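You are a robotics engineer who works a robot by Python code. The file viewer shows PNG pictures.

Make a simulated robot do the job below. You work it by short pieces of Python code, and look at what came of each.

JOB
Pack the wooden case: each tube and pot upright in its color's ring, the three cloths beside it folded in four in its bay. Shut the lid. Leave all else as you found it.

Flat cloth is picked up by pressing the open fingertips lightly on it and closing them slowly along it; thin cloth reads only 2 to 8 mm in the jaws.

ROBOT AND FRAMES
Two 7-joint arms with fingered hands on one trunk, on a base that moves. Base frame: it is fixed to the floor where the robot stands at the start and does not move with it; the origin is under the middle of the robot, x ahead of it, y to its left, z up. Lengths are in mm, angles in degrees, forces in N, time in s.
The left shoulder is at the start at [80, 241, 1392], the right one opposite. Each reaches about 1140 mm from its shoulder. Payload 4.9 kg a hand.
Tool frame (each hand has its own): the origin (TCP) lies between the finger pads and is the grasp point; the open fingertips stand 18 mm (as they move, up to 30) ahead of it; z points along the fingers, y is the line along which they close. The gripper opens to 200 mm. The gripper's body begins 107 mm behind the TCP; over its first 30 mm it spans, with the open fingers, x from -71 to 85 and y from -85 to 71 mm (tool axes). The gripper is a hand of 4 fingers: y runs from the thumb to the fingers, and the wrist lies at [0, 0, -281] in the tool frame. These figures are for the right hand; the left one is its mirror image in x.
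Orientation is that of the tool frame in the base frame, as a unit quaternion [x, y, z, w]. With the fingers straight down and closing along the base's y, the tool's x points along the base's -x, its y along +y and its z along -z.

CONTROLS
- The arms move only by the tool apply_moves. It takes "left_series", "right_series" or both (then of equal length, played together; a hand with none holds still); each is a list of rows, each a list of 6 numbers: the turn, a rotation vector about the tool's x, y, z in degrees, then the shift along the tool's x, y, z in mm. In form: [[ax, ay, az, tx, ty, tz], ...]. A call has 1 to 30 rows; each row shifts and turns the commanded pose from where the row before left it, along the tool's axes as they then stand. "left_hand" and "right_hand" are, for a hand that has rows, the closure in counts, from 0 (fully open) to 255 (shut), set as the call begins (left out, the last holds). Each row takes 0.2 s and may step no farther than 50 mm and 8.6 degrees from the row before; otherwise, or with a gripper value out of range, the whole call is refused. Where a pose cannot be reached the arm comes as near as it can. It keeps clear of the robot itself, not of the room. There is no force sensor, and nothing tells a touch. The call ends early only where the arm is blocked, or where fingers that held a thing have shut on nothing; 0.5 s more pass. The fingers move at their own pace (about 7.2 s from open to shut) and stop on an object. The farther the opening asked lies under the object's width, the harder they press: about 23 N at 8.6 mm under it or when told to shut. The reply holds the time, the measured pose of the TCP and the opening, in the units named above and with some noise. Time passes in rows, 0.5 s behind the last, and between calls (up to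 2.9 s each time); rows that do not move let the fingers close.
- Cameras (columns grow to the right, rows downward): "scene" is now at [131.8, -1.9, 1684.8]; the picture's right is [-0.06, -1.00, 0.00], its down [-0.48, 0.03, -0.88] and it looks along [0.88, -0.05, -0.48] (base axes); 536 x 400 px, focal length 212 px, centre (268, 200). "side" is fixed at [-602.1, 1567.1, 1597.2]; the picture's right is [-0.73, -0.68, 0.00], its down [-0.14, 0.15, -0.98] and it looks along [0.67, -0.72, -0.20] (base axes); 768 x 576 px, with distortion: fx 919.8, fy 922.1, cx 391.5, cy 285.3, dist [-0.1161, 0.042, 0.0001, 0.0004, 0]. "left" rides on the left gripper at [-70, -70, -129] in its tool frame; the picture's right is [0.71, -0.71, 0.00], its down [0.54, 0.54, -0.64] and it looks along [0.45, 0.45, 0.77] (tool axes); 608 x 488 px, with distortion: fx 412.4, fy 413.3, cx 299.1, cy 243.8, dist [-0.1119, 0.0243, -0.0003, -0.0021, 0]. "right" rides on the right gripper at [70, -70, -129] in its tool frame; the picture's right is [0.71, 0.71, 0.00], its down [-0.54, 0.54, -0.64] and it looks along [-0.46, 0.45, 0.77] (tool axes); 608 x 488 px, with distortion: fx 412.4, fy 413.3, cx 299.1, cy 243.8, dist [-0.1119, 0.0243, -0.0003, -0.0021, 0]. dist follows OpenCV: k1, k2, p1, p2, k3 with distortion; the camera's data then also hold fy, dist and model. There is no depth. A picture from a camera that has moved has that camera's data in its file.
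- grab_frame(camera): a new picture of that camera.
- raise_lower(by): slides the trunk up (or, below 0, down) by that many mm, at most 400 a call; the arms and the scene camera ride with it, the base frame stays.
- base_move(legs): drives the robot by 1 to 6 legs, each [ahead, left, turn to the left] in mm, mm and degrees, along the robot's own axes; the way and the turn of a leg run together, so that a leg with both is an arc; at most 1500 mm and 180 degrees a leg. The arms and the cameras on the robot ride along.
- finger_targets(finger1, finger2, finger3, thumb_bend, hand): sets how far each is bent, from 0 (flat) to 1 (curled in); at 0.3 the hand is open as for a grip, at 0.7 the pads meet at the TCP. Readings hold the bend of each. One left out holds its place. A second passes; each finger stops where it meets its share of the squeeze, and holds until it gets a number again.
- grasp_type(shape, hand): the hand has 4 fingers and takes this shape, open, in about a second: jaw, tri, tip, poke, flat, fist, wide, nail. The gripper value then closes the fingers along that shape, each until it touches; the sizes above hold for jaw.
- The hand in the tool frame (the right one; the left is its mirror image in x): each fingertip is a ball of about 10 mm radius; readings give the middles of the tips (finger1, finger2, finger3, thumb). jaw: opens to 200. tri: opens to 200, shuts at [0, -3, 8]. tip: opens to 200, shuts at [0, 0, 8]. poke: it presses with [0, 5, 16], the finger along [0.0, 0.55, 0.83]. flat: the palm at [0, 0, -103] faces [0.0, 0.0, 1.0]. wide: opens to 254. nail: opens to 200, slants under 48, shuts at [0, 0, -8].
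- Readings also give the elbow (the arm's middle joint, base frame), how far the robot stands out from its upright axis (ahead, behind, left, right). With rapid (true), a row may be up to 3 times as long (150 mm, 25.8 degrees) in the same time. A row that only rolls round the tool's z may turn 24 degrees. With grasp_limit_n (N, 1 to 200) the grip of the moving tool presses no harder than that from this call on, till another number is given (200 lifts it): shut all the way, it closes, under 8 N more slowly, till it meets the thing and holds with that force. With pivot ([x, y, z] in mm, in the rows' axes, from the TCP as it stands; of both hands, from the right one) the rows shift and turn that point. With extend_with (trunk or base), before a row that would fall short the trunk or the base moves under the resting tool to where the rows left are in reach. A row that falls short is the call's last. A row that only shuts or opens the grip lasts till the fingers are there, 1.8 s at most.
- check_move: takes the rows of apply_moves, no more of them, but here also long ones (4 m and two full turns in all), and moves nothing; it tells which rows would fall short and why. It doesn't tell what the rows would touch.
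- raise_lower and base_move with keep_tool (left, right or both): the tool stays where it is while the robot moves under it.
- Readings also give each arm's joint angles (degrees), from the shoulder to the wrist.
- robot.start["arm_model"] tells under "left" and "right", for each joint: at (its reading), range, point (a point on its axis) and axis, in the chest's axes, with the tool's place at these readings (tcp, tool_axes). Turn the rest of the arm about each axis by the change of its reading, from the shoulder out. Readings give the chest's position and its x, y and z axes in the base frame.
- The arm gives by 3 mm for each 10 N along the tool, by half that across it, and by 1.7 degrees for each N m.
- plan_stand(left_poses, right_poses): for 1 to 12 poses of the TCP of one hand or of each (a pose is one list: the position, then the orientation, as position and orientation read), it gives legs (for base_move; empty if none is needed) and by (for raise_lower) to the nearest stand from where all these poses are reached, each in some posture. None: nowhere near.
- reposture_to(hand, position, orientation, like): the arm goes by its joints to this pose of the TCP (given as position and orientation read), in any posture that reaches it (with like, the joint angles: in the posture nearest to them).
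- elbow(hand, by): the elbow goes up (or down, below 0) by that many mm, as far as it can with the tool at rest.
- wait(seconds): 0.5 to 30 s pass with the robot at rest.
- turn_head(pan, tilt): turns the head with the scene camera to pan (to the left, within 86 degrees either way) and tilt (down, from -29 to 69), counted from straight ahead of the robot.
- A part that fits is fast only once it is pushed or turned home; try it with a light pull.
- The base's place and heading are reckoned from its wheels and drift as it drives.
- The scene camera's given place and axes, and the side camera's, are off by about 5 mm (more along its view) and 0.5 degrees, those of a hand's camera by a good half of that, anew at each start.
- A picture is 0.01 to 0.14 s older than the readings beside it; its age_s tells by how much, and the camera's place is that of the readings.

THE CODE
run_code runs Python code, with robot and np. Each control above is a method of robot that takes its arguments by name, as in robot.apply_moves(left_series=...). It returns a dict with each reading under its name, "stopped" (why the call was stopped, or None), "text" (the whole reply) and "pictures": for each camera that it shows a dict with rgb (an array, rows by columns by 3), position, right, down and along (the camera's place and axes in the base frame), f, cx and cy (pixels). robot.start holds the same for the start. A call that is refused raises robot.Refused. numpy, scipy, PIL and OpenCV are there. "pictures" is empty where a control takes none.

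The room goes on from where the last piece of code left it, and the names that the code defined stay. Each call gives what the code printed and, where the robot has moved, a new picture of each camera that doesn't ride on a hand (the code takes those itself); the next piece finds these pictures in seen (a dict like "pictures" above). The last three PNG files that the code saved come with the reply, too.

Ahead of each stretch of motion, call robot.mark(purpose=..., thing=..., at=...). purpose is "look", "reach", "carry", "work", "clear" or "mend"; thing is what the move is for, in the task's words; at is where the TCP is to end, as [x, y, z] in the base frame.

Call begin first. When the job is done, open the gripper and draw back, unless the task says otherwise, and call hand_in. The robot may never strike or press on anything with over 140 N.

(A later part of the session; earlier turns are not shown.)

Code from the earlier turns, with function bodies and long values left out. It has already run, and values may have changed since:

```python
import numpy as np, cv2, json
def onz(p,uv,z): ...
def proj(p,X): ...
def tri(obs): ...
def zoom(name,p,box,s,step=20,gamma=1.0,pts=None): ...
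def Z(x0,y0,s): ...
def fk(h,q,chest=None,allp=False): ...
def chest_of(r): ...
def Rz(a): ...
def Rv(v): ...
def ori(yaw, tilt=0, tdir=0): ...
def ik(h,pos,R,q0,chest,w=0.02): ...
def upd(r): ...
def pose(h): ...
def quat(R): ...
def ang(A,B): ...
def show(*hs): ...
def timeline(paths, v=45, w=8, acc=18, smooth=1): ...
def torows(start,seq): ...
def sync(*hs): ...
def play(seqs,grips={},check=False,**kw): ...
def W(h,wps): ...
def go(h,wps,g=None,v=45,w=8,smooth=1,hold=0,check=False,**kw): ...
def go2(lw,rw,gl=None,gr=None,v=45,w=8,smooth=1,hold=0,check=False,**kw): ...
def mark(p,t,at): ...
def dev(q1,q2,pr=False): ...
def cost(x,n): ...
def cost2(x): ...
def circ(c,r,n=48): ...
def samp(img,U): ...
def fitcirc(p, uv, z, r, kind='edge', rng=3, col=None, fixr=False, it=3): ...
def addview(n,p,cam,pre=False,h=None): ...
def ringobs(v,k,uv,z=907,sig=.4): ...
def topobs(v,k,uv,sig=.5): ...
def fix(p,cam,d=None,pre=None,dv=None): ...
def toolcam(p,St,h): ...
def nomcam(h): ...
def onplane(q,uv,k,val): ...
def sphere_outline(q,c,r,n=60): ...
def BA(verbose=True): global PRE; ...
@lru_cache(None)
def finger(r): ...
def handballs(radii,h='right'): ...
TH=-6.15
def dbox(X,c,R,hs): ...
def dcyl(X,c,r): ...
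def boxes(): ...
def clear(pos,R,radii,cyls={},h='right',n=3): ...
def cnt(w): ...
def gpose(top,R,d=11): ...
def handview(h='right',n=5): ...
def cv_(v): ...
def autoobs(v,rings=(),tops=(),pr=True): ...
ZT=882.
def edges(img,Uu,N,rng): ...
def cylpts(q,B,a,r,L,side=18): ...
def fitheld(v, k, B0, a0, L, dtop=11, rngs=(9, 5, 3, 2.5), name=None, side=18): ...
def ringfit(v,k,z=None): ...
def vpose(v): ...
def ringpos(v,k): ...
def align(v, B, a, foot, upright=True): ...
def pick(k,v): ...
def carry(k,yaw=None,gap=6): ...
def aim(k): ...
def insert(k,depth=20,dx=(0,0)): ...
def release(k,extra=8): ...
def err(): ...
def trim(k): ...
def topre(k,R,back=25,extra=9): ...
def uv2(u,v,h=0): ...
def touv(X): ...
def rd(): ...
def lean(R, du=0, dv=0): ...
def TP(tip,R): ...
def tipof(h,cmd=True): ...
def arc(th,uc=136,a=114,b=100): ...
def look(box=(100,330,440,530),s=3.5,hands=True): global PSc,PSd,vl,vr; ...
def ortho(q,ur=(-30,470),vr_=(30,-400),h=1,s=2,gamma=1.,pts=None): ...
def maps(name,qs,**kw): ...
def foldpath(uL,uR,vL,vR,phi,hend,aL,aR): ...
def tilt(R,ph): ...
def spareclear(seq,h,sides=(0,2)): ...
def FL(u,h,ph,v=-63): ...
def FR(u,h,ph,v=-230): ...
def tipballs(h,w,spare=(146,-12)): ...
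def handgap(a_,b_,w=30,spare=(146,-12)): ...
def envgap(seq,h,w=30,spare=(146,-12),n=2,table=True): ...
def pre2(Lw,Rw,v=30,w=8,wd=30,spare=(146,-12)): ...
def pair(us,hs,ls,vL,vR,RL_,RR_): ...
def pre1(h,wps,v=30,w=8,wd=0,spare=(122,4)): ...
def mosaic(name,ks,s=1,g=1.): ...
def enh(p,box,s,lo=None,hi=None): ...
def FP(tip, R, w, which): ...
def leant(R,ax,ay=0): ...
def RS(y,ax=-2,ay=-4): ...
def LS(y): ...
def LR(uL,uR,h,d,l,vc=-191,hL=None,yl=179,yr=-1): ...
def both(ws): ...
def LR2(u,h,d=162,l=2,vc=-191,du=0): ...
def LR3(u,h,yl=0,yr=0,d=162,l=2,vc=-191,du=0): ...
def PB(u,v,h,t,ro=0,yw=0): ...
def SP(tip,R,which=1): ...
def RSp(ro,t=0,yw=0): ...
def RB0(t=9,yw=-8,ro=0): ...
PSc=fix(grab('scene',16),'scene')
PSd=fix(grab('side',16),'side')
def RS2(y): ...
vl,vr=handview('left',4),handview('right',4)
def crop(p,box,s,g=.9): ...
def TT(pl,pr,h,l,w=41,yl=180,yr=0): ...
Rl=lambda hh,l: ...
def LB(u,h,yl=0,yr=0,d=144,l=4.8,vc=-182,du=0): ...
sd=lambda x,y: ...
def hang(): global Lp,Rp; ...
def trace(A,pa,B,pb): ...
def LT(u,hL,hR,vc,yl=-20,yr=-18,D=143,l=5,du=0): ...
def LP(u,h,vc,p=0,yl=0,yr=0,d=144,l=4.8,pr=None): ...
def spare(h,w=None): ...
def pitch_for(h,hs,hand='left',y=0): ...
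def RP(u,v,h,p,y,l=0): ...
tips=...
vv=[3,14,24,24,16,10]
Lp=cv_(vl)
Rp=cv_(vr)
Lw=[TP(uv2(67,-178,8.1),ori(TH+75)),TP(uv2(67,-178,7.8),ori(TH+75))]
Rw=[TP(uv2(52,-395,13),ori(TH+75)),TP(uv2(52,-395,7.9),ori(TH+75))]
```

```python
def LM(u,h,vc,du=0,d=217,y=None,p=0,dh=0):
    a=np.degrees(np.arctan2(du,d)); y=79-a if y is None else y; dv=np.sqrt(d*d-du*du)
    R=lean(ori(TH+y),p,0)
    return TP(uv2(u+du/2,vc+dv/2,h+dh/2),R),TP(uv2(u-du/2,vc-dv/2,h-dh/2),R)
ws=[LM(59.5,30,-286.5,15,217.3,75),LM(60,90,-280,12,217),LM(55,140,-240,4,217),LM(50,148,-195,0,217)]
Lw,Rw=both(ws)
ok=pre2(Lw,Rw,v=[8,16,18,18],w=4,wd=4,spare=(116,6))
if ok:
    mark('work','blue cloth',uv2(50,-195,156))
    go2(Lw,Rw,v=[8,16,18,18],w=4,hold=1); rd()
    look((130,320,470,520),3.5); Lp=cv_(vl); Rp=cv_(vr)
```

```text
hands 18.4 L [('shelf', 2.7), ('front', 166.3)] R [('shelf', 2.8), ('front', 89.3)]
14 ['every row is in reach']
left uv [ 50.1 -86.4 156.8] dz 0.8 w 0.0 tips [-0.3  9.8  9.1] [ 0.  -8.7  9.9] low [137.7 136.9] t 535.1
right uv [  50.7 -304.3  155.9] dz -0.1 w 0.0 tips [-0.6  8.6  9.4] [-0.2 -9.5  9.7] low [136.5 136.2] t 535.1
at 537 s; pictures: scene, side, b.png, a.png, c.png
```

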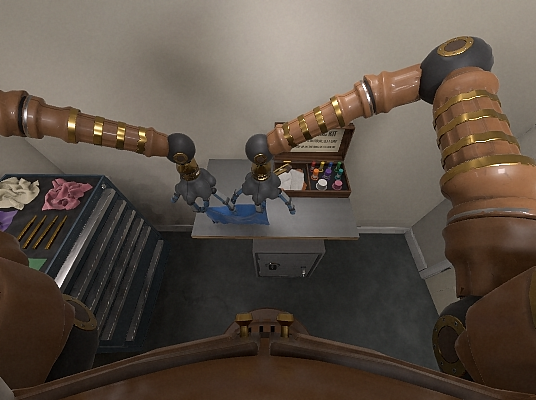

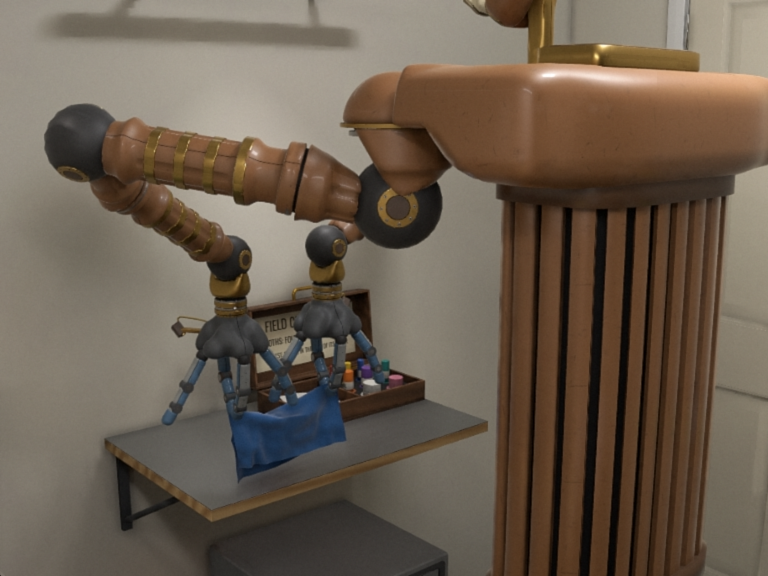

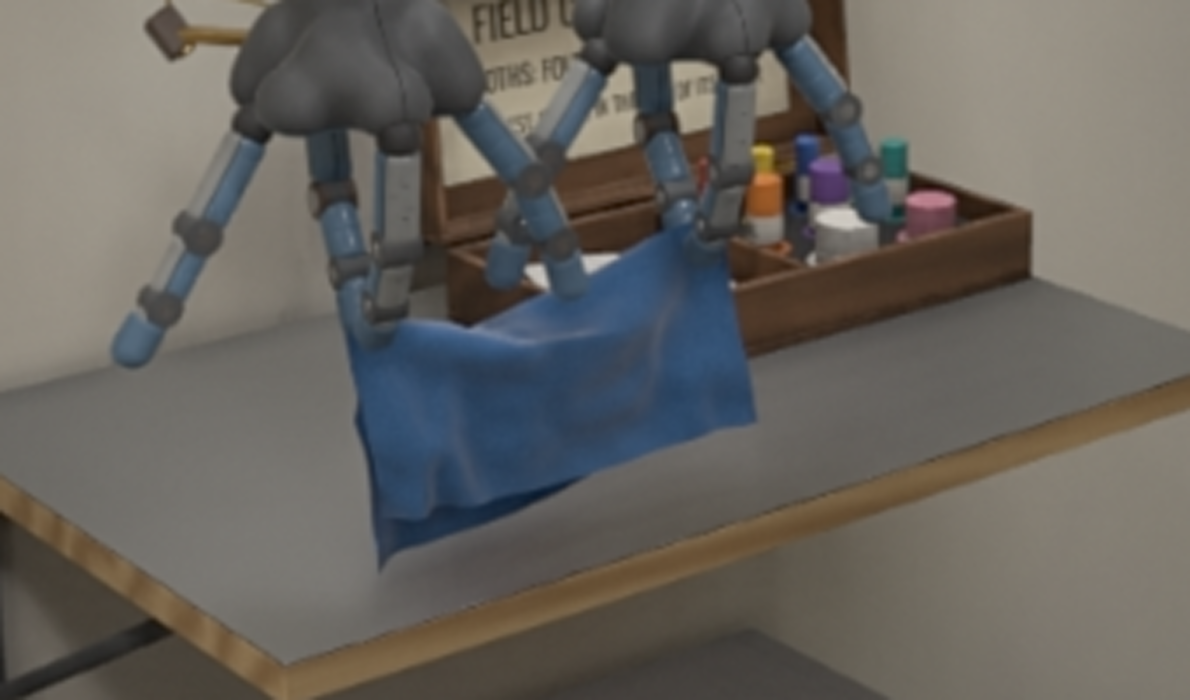

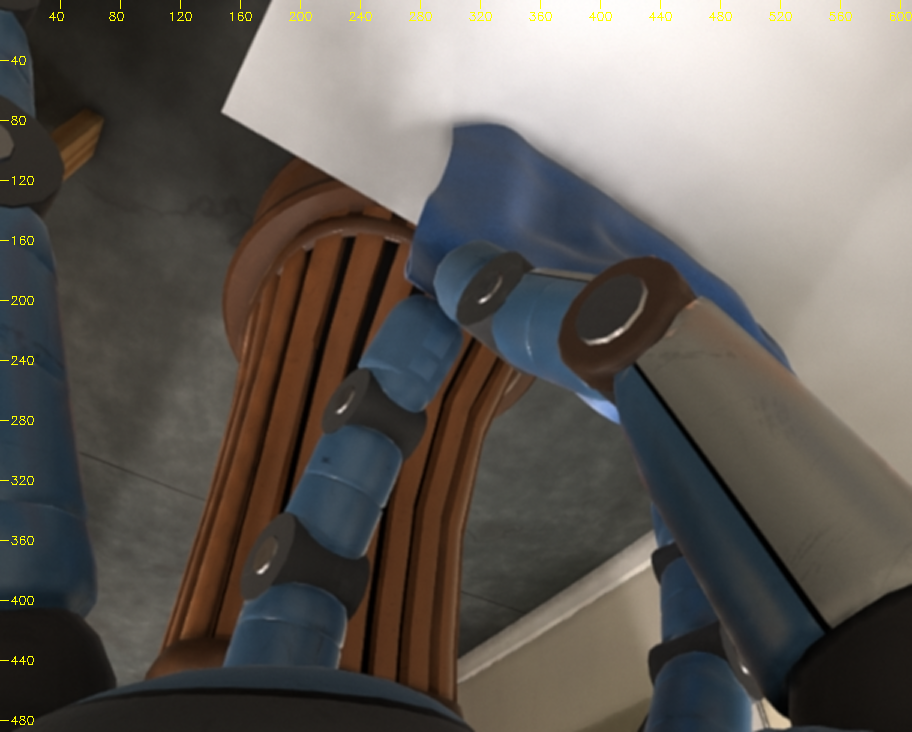

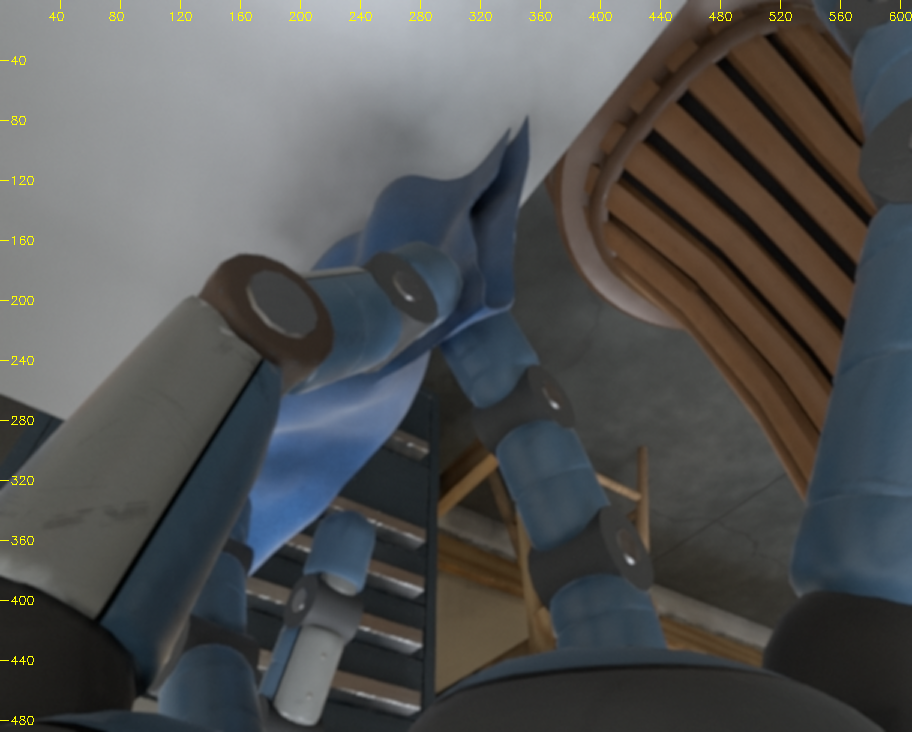

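```python
zoom('b.png',PSd,(215,380,360,490),8,10,.7)
zoom('a.png',PSc,(190,190,285,240),12,10,.7)
sd=lambda x,y: (130+x/3.5,320+y/3.5)
for n,ob in [('rear L',[(Lp,(302,84)),(PSd,sd(380,572))]),('front R',[(Rp,(352,77)),(PSd,sd(757,421))])]:
    X,e=tri(ob); print(n,touv(X),e)
print('rear R',touv(onz(Rp,(340,85),ZT+30)))
```

```text
rear L [ 51.6 -88.9   5.1] [0.5, 0.5]
front R [  32.9 -335.4   36.8] [0.9, 0.9]
rear R [  33.5 -326.6   30. ]
at 537 s; pictures: b.png, a.png
```

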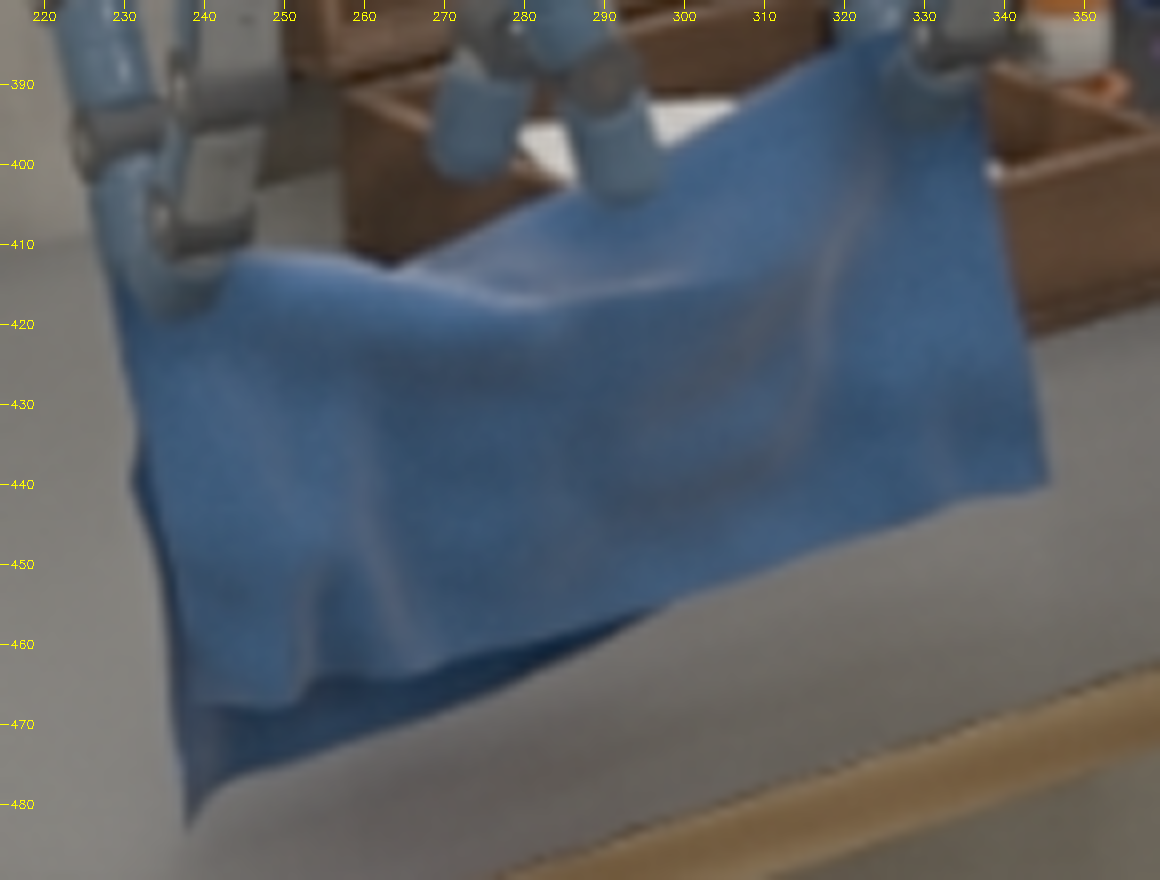

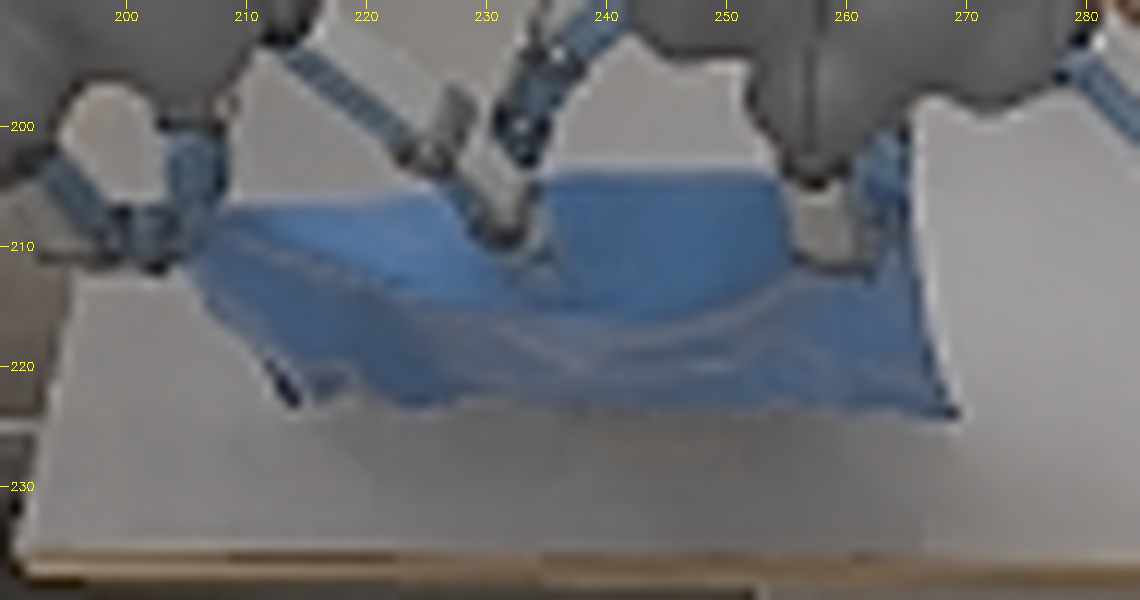

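```python
ws=[LM(10,160,-185),LM(-40,140,-175),LM(-42,80,-172),LM(-10,54,-172,p=4),LM(60,48,-172,p=10),LM(130,36,-172,p=16),LM(168,21,-172,p=18,du=6)]
Lw,Rw=both(ws); vv=[18,18,18,16,18,18,12]
ok=pre2(Lw,Rw,v=vv,w=4,wd=4,spare=(116,6))
if ok:
    mark('work','blue cloth',uv2(168,-172,29))
    go2(Lw,Rw,v=vv,w=4); rd()
    look((100,330,440,530),3.5); Lp=cv_(vl); Rp=cv_(vr)
    maps('c.png',[Lp,Rp,PSc],ur=(-10,240),vr_=(0,-350),h=3,s=1.6,gamma=.9,pts=tips('left')+tips('right'))
```

```text
hands 18.4 L [('shelf', 8.4), ('wall', 139.2)] R [('shelf', 4.6), ('front', 37.4)]
24 ['every row is in reach']
left uv [173.1 -63.3  29. ] dz 0.4 w 0.0 tips [0.7 8.5 9.8] [  0.7 -10.    9.9] low [12.3  6.6] t 545.5
right uv [ 167.2 -281.5   29. ] dz 0.4 w 0.0 tips [-0.6  8.6  9.4] [-0.2 -9.5  9.7] low [12.6  6.9] t 545.5
at 548 s; pictures: scene, side, b.png, a.png, c.png
```

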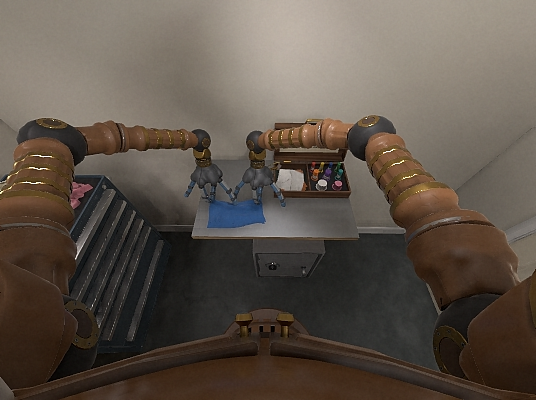

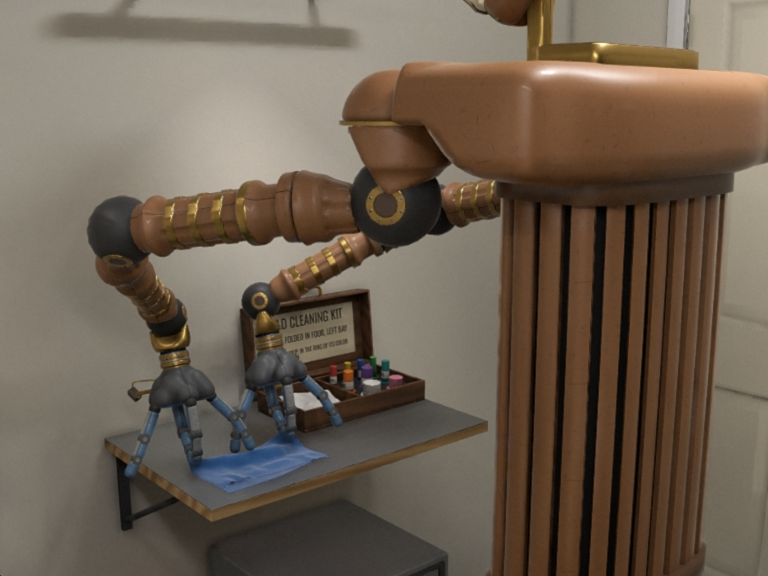

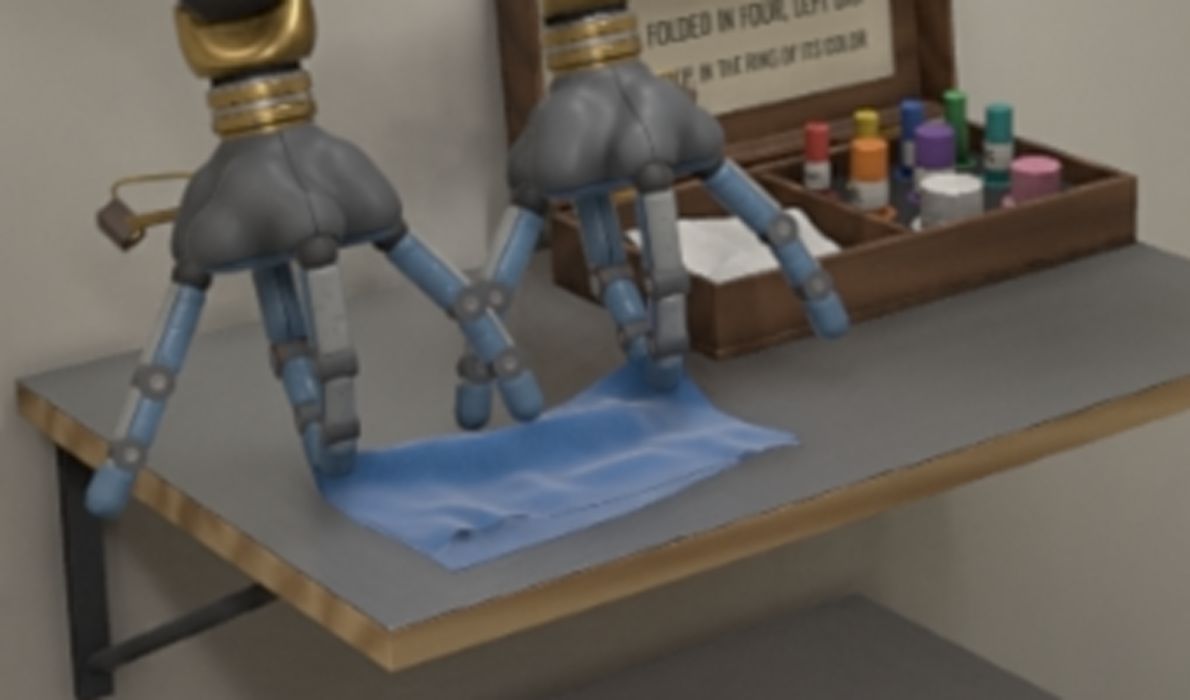

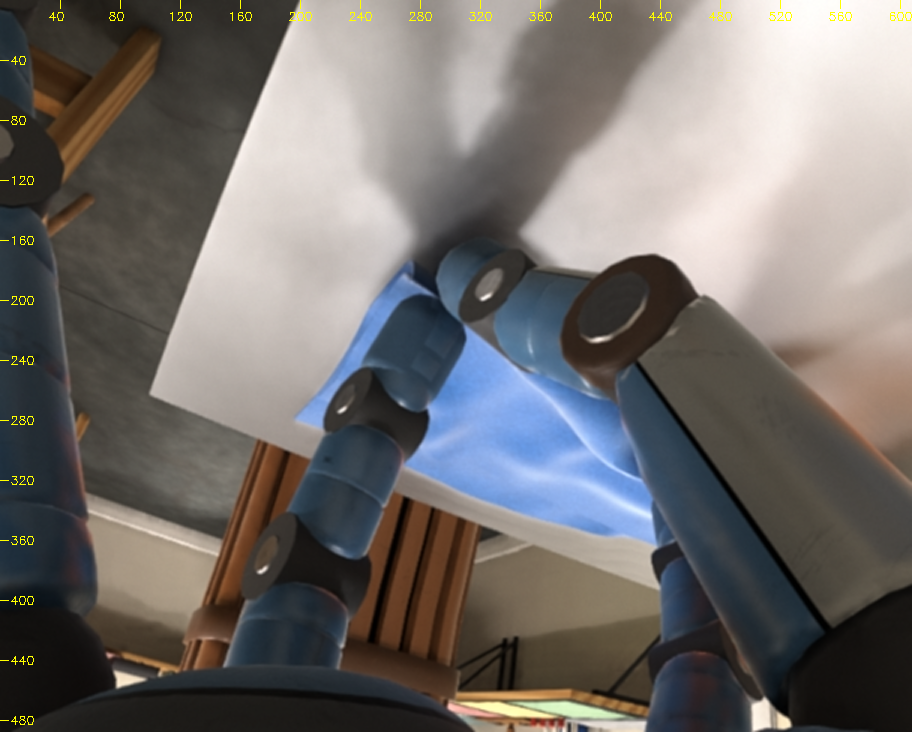

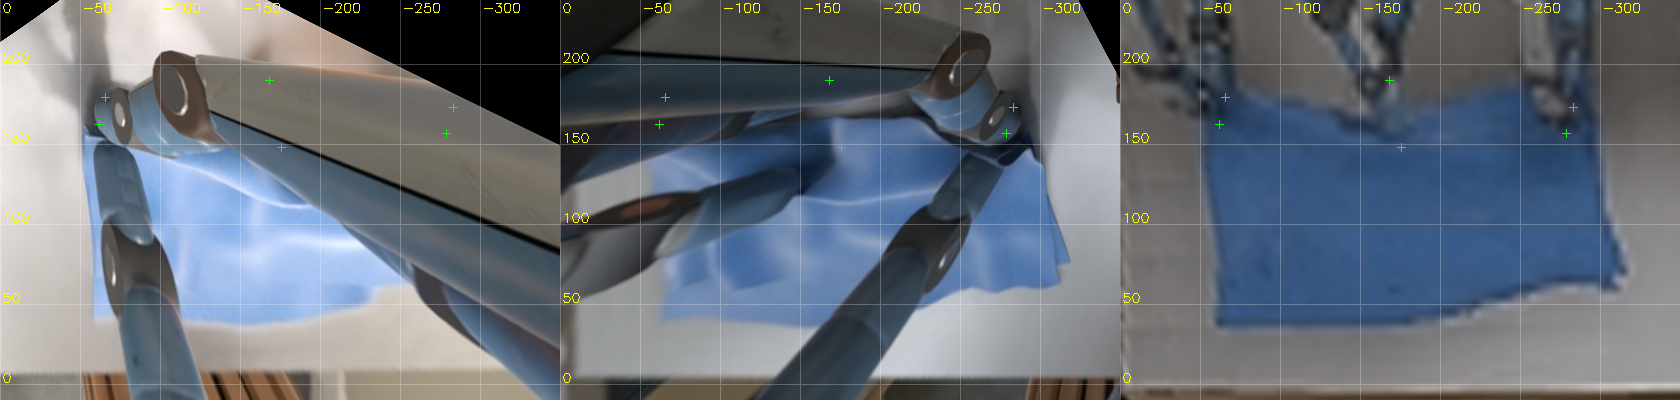

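```python
ws=[LM(171,20,-172,p=16,du=6),LM(192,15.5,-172,p=6,du=6)]
Lw,Rw=both(ws)
print(pre2(Lw,Rw,v=[2,6],w=3,wd=26,spare=(138,-7)))
mark('clear','blue cloth',uv2(192,-172,24))
go2(Lw,Rw,gl=cnt(26),gr=cnt(26),v=[2,6],w=3); rd()
Lw=[TP(uv2(196,-55,45),ori(TH+79)),TP(uv2(190,0,80),ori(TH+85)),TP(uv2(175,45,95),ori(TH+95))]
Rw=[TP(uv2(185,-282,45),ori(TH+79)),TP(uv2(150,-275,80),ori(TH+62)),TP(uv2(115,-235,80),ori(TH+25))]
ok=pre2(Lw,Rw,v=[12,22,22],w=8,wd=50,spare=(146,-12))
if ok:
    mark('reach','blue cloth',uv2(102,-182,16))
    go2(Lw,Rw,gr=cnt(60),v=[12,22,22],w=8); rd()
    look((100,330,440,530),3.5); Lp=cv_(vl); Rp=cv_(vr)
    maps('c.png',[Lp,Rp,PSc],ur=(-10,240),vr_=(0,-350),h=3,s=1.6,gamma=.9)
```

```text
hands 18.4 L [('shelf', 4.2), ('wall', 139.5)] R [('shelf', 4.2), ('front', 25.4)]
6 ['every row is in reach']
True
left uv [194.9 -63.4  23.6] dz 0.1 w 25.7 tips [ 0.3 23.4  7.9] [ -0.2 -22.8   8.6] low [8.2 2.7] t 552.2
right uv [ 189.9 -281.4   23.7] dz 0.2 w 26.7 tips [-0.2 22.9  8.5] [  0.3 -23.5   8.3] low [7.6 3.1] t 552.2
hands 10.3 L [('shelf', 8.9), ('left', 141.9)] R [('shelf', 8.9), ('front', 29.6)]
12 ['every row is in reach']
left uv [174.5  45.1 103. ] dz 0.0 w 25.7 tips [ 0.3 23.4  7.9] [ -0.2 -22.8   8.6] low [85.1 84.4] t 555.1
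right uv [ 115.5 -236.    87.8] dz -0.2 w 60.2 tips [ 0.5 39.3  7.7] [  0.2 -39.2   7.7] low [70.  70.2] t 555.1
at 555 s; pictures: scene, side, b.png, a.png, c.png
```

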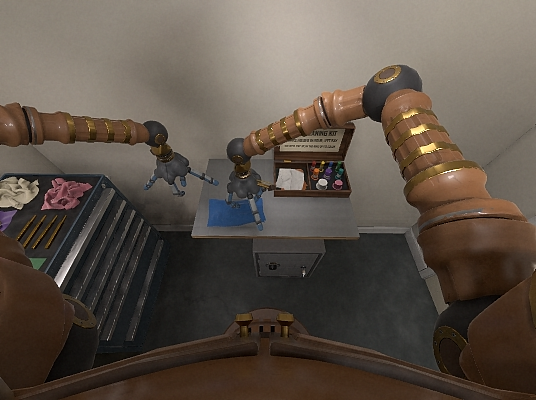

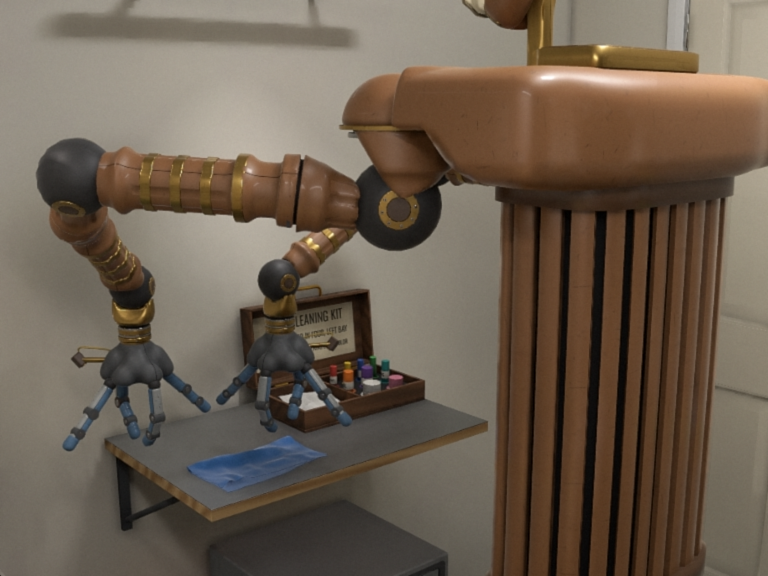

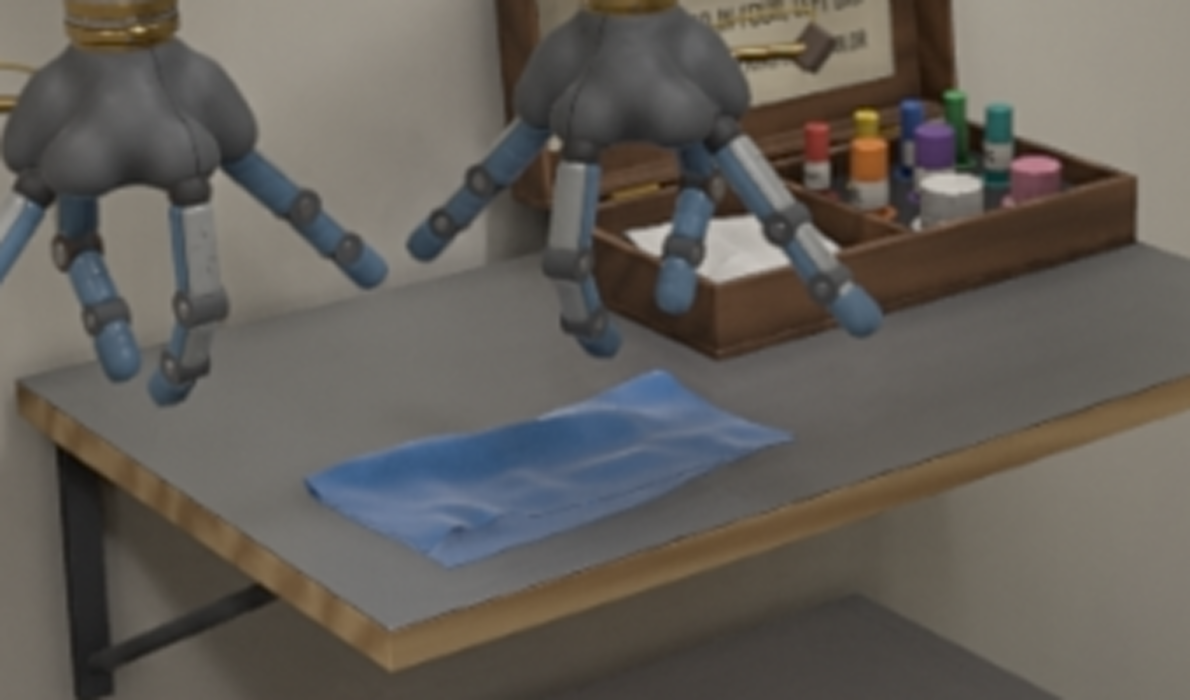

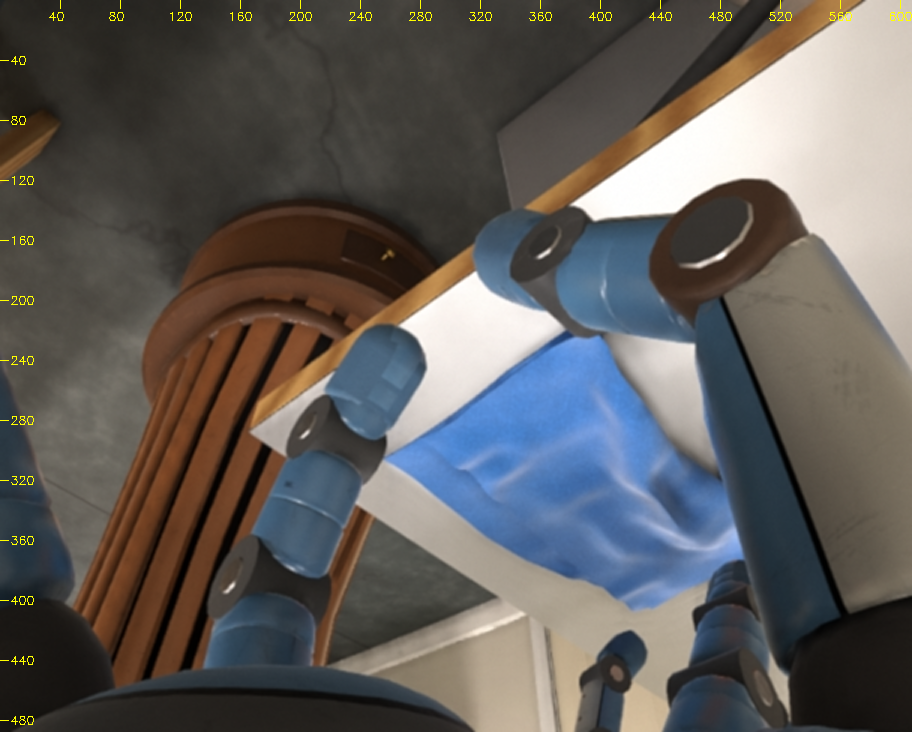

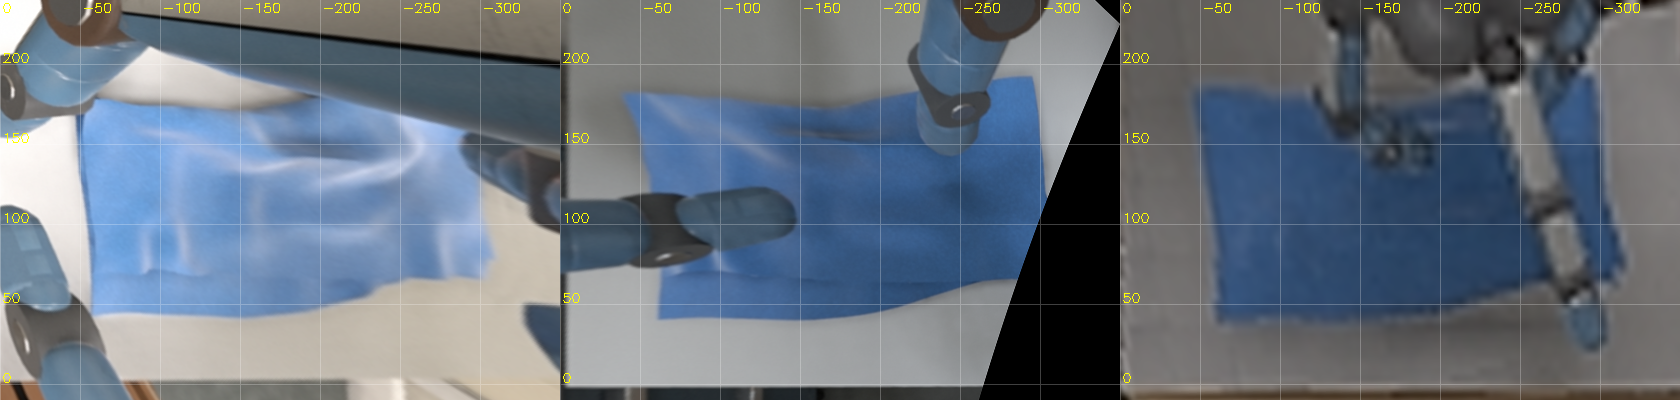

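```python
R_=ori(TH+3.5)
Rw=[TP(uv2(108,-190,50),ori(TH+6)),TP(uv2(107,-178,24),R_),TP(uv2(107,-178,8.6),R_)]
ok,e=pre1('right',Rw,v=[20,14,7],w=8,wd=60,spare=(148,-14))
if ok:
    mark('reach','blue cloth',Rw[-1][0])
    go('right',Rw,v=[20,14,7],w=8); rd()
    look((100,330,440,530),3.5); Lp=cv_(vl); Rp=cv_(vr)
    maps('a.png',[Lp,Rp,PSc],ur=(-10,240),vr_=(0,-350),h=3,s=1.6,gamma=.9,pts=tips('right'))
```

```text
8 hands 32.4 [('shelf', -0.4), ('front', 96.9), ('left', 96.9)] ['every row is in reach']
left uv [174.4  45.1 103.2] dz 0.2 w 25.7 tips [ 0.3 23.4  7.9] [ -0.2 -22.8   8.6] low [85.3 84.6] t 556.9
right uv [ 107.2 -178.6   17.9] dz 1.3 w 60.5 tips [ 0.5 39.3  7.7] [  0.2 -39.2   7.7] low [0.3 0.1] t 556.9
at 557 s; pictures: scene, side, b.png, c.png, a.png
```

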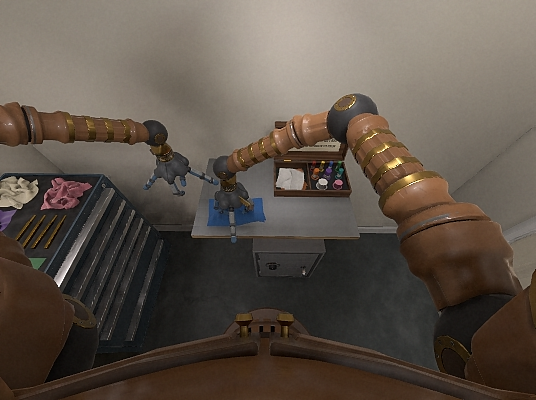

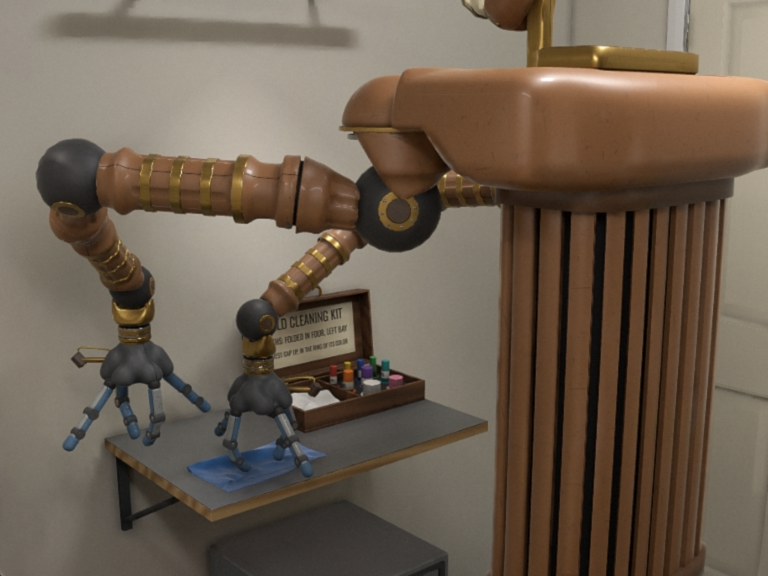

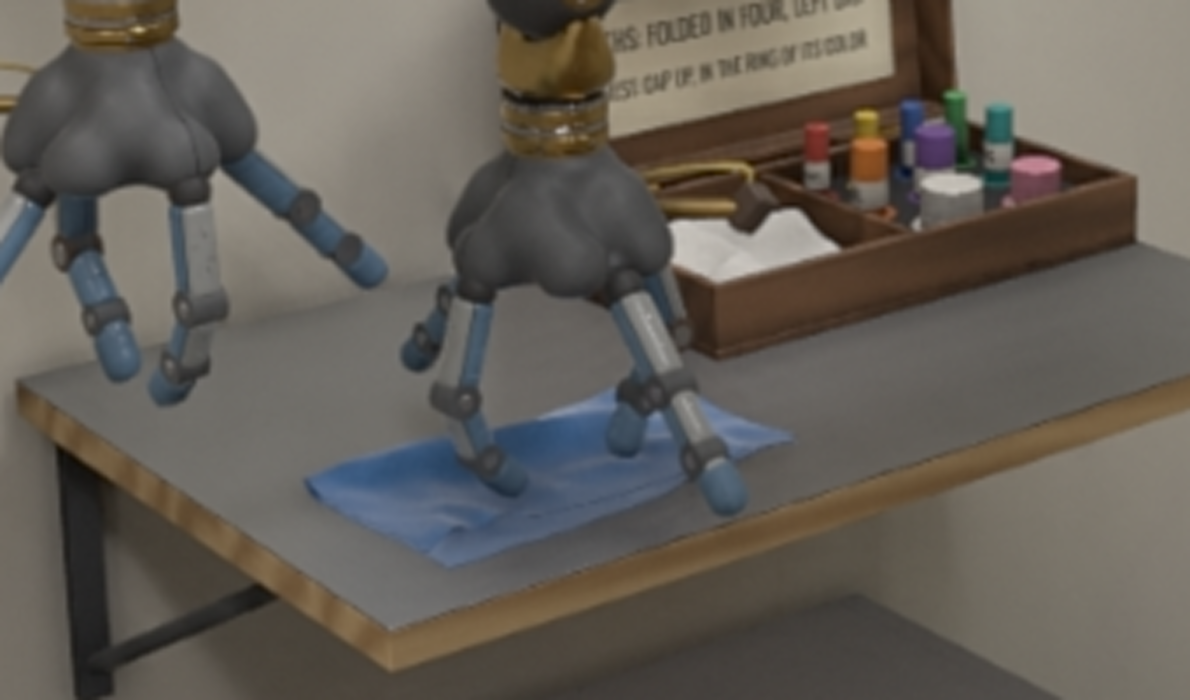

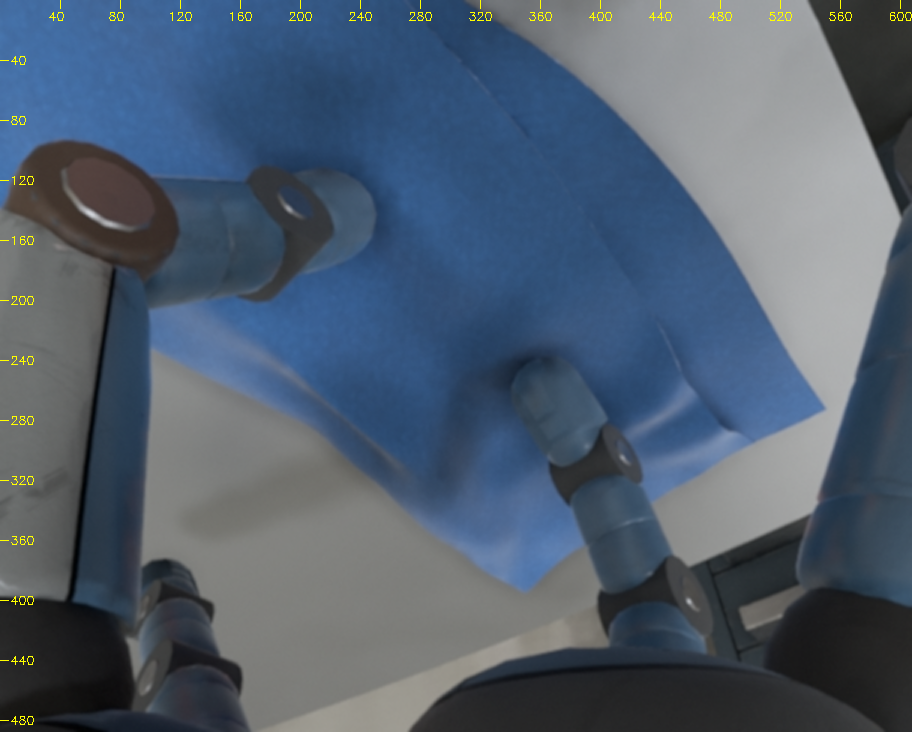

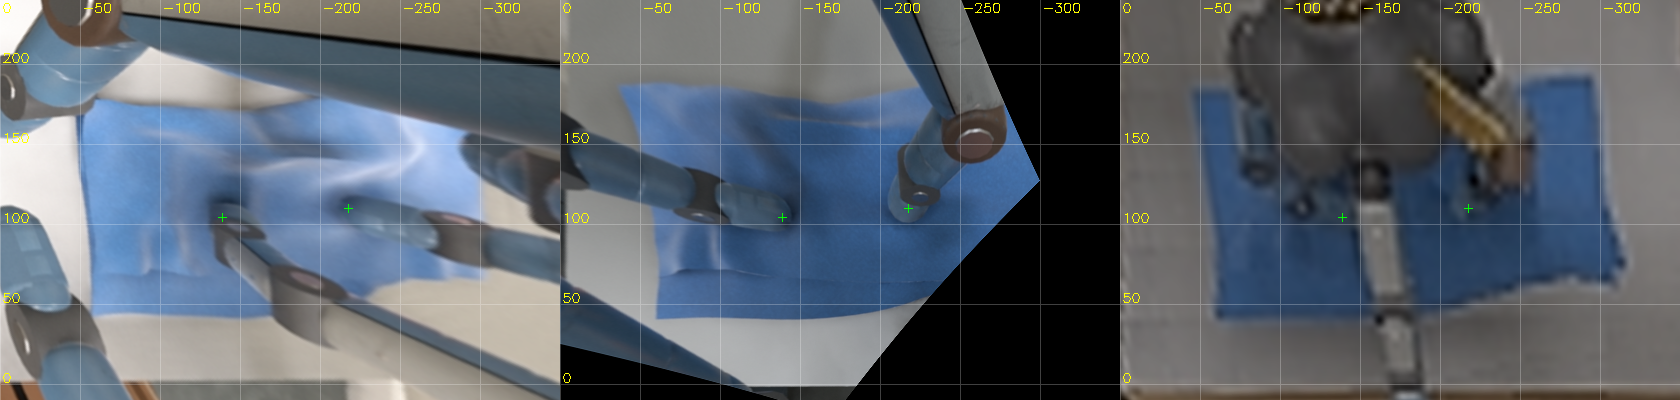

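```python
go('right',[TP(uv2(107,-178,8.2),R_)],g=255,hold=13); rd()
look((100,330,440,530),3.5); Lp=cv_(vl); Rp=cv_(vr)
maps('a.png',[Lp,Rp,PSc],ur=(-10,240),vr_=(0,-350),h=3,s=1.6,gamma=.9,pts=tips('right'))
```

```text
left uv [174.3  45.3 103. ] dz 0.0 w 25.7 tips [ 0.3 23.4  7.9] [ -0.2 -22.8   8.6] low [85.1 84.4] t 562.7
right uv [ 107.7 -177.8   19.4] dz 3.2 w 0.0 tips [-0.2 11.4  9.3] [ 0.2 -7.1  9.1] low [0.1 0.3] t 562.7
at 563 s; pictures: scene, side, b.png, c.png, a.png
```

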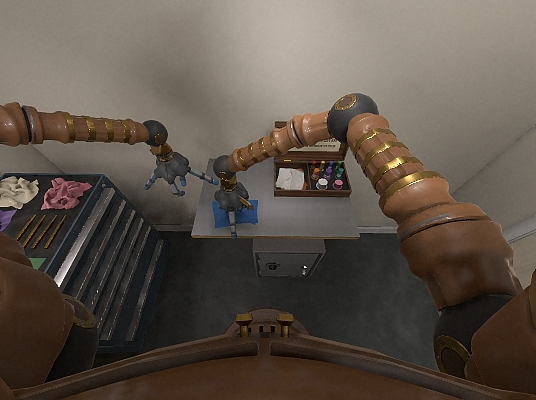

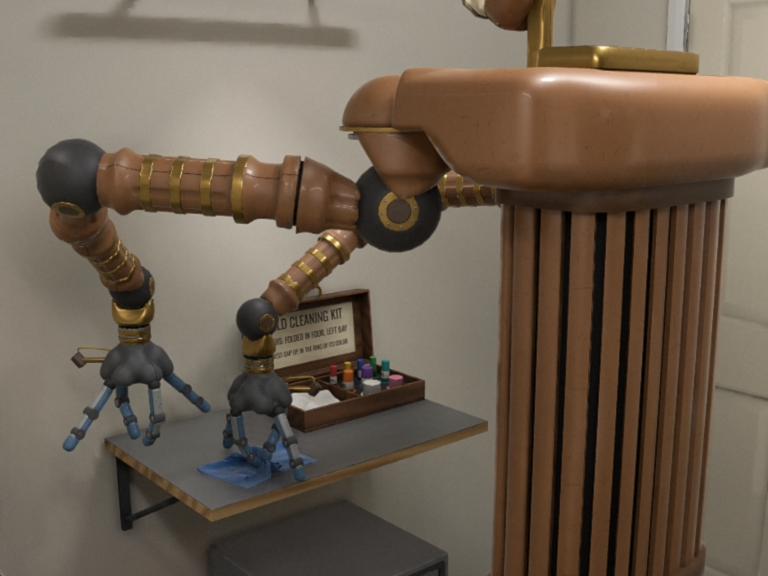

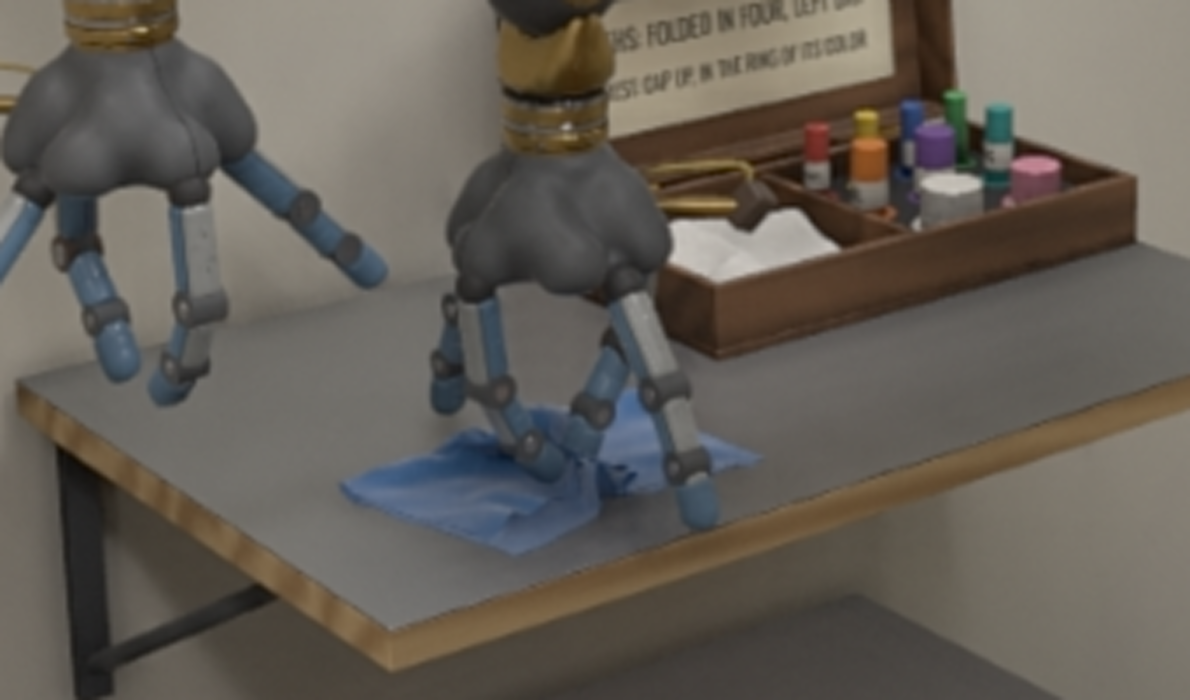

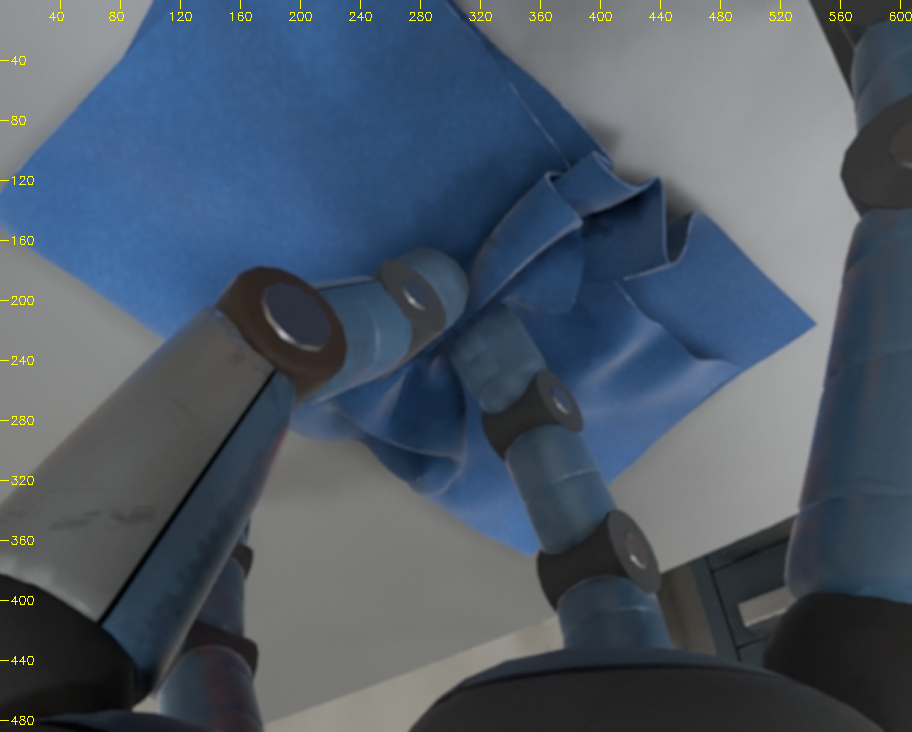

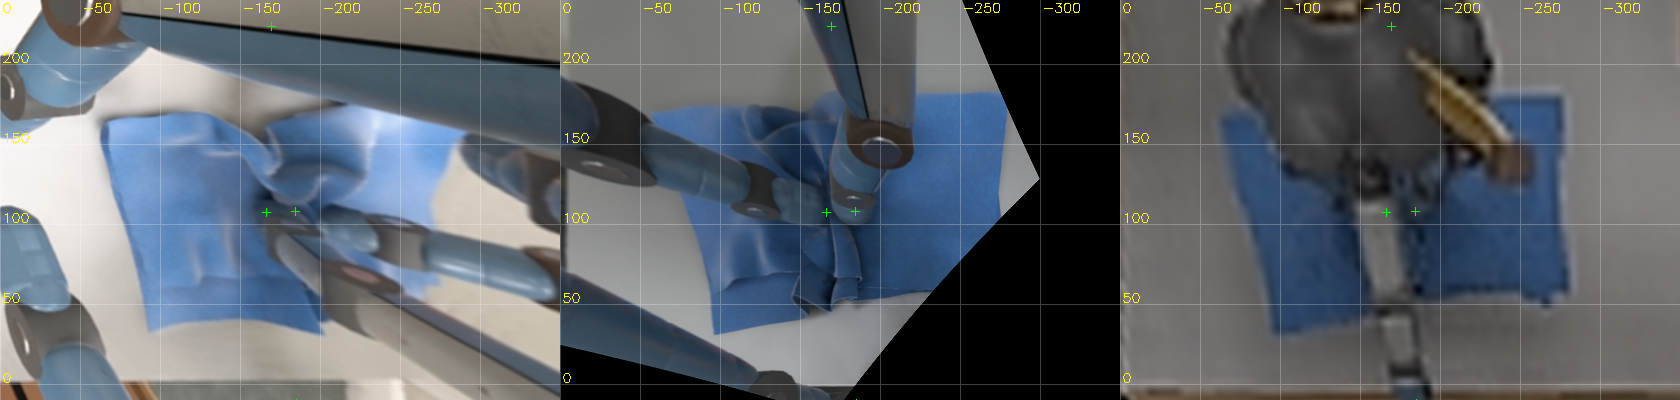

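```python
Rw=[TP(uv2(107,-178,30),R_),TP(uv2(108,-182,100),R_),TP(uv2(112,-200,156),ori(TH-4))]
mark('carry','blue cloth',Rw[-1][0])
go('right',Rw,v=[8,14,16],w=6,hold=1); rd()
look((100,320,440,520),3.5); Lp=cv_(vl); Rp=cv_(vr)
```

```text
left uv [174.5  45.3 102.9] dz -0.1 w 25.7 tips [ 0.3 23.4  7.9] [ -0.2 -22.8   8.6] low [85.  84.3] t 565.8
right uv [ 112.4 -200.4  163.9] dz -0.1 w 0.0 tips [-0.2 11.4  9.3] [-0.4 -8.1  9.1] low [144.6 144.8] t 565.8
at 566 s; pictures: scene, side, b.png, a.png, c.png
```

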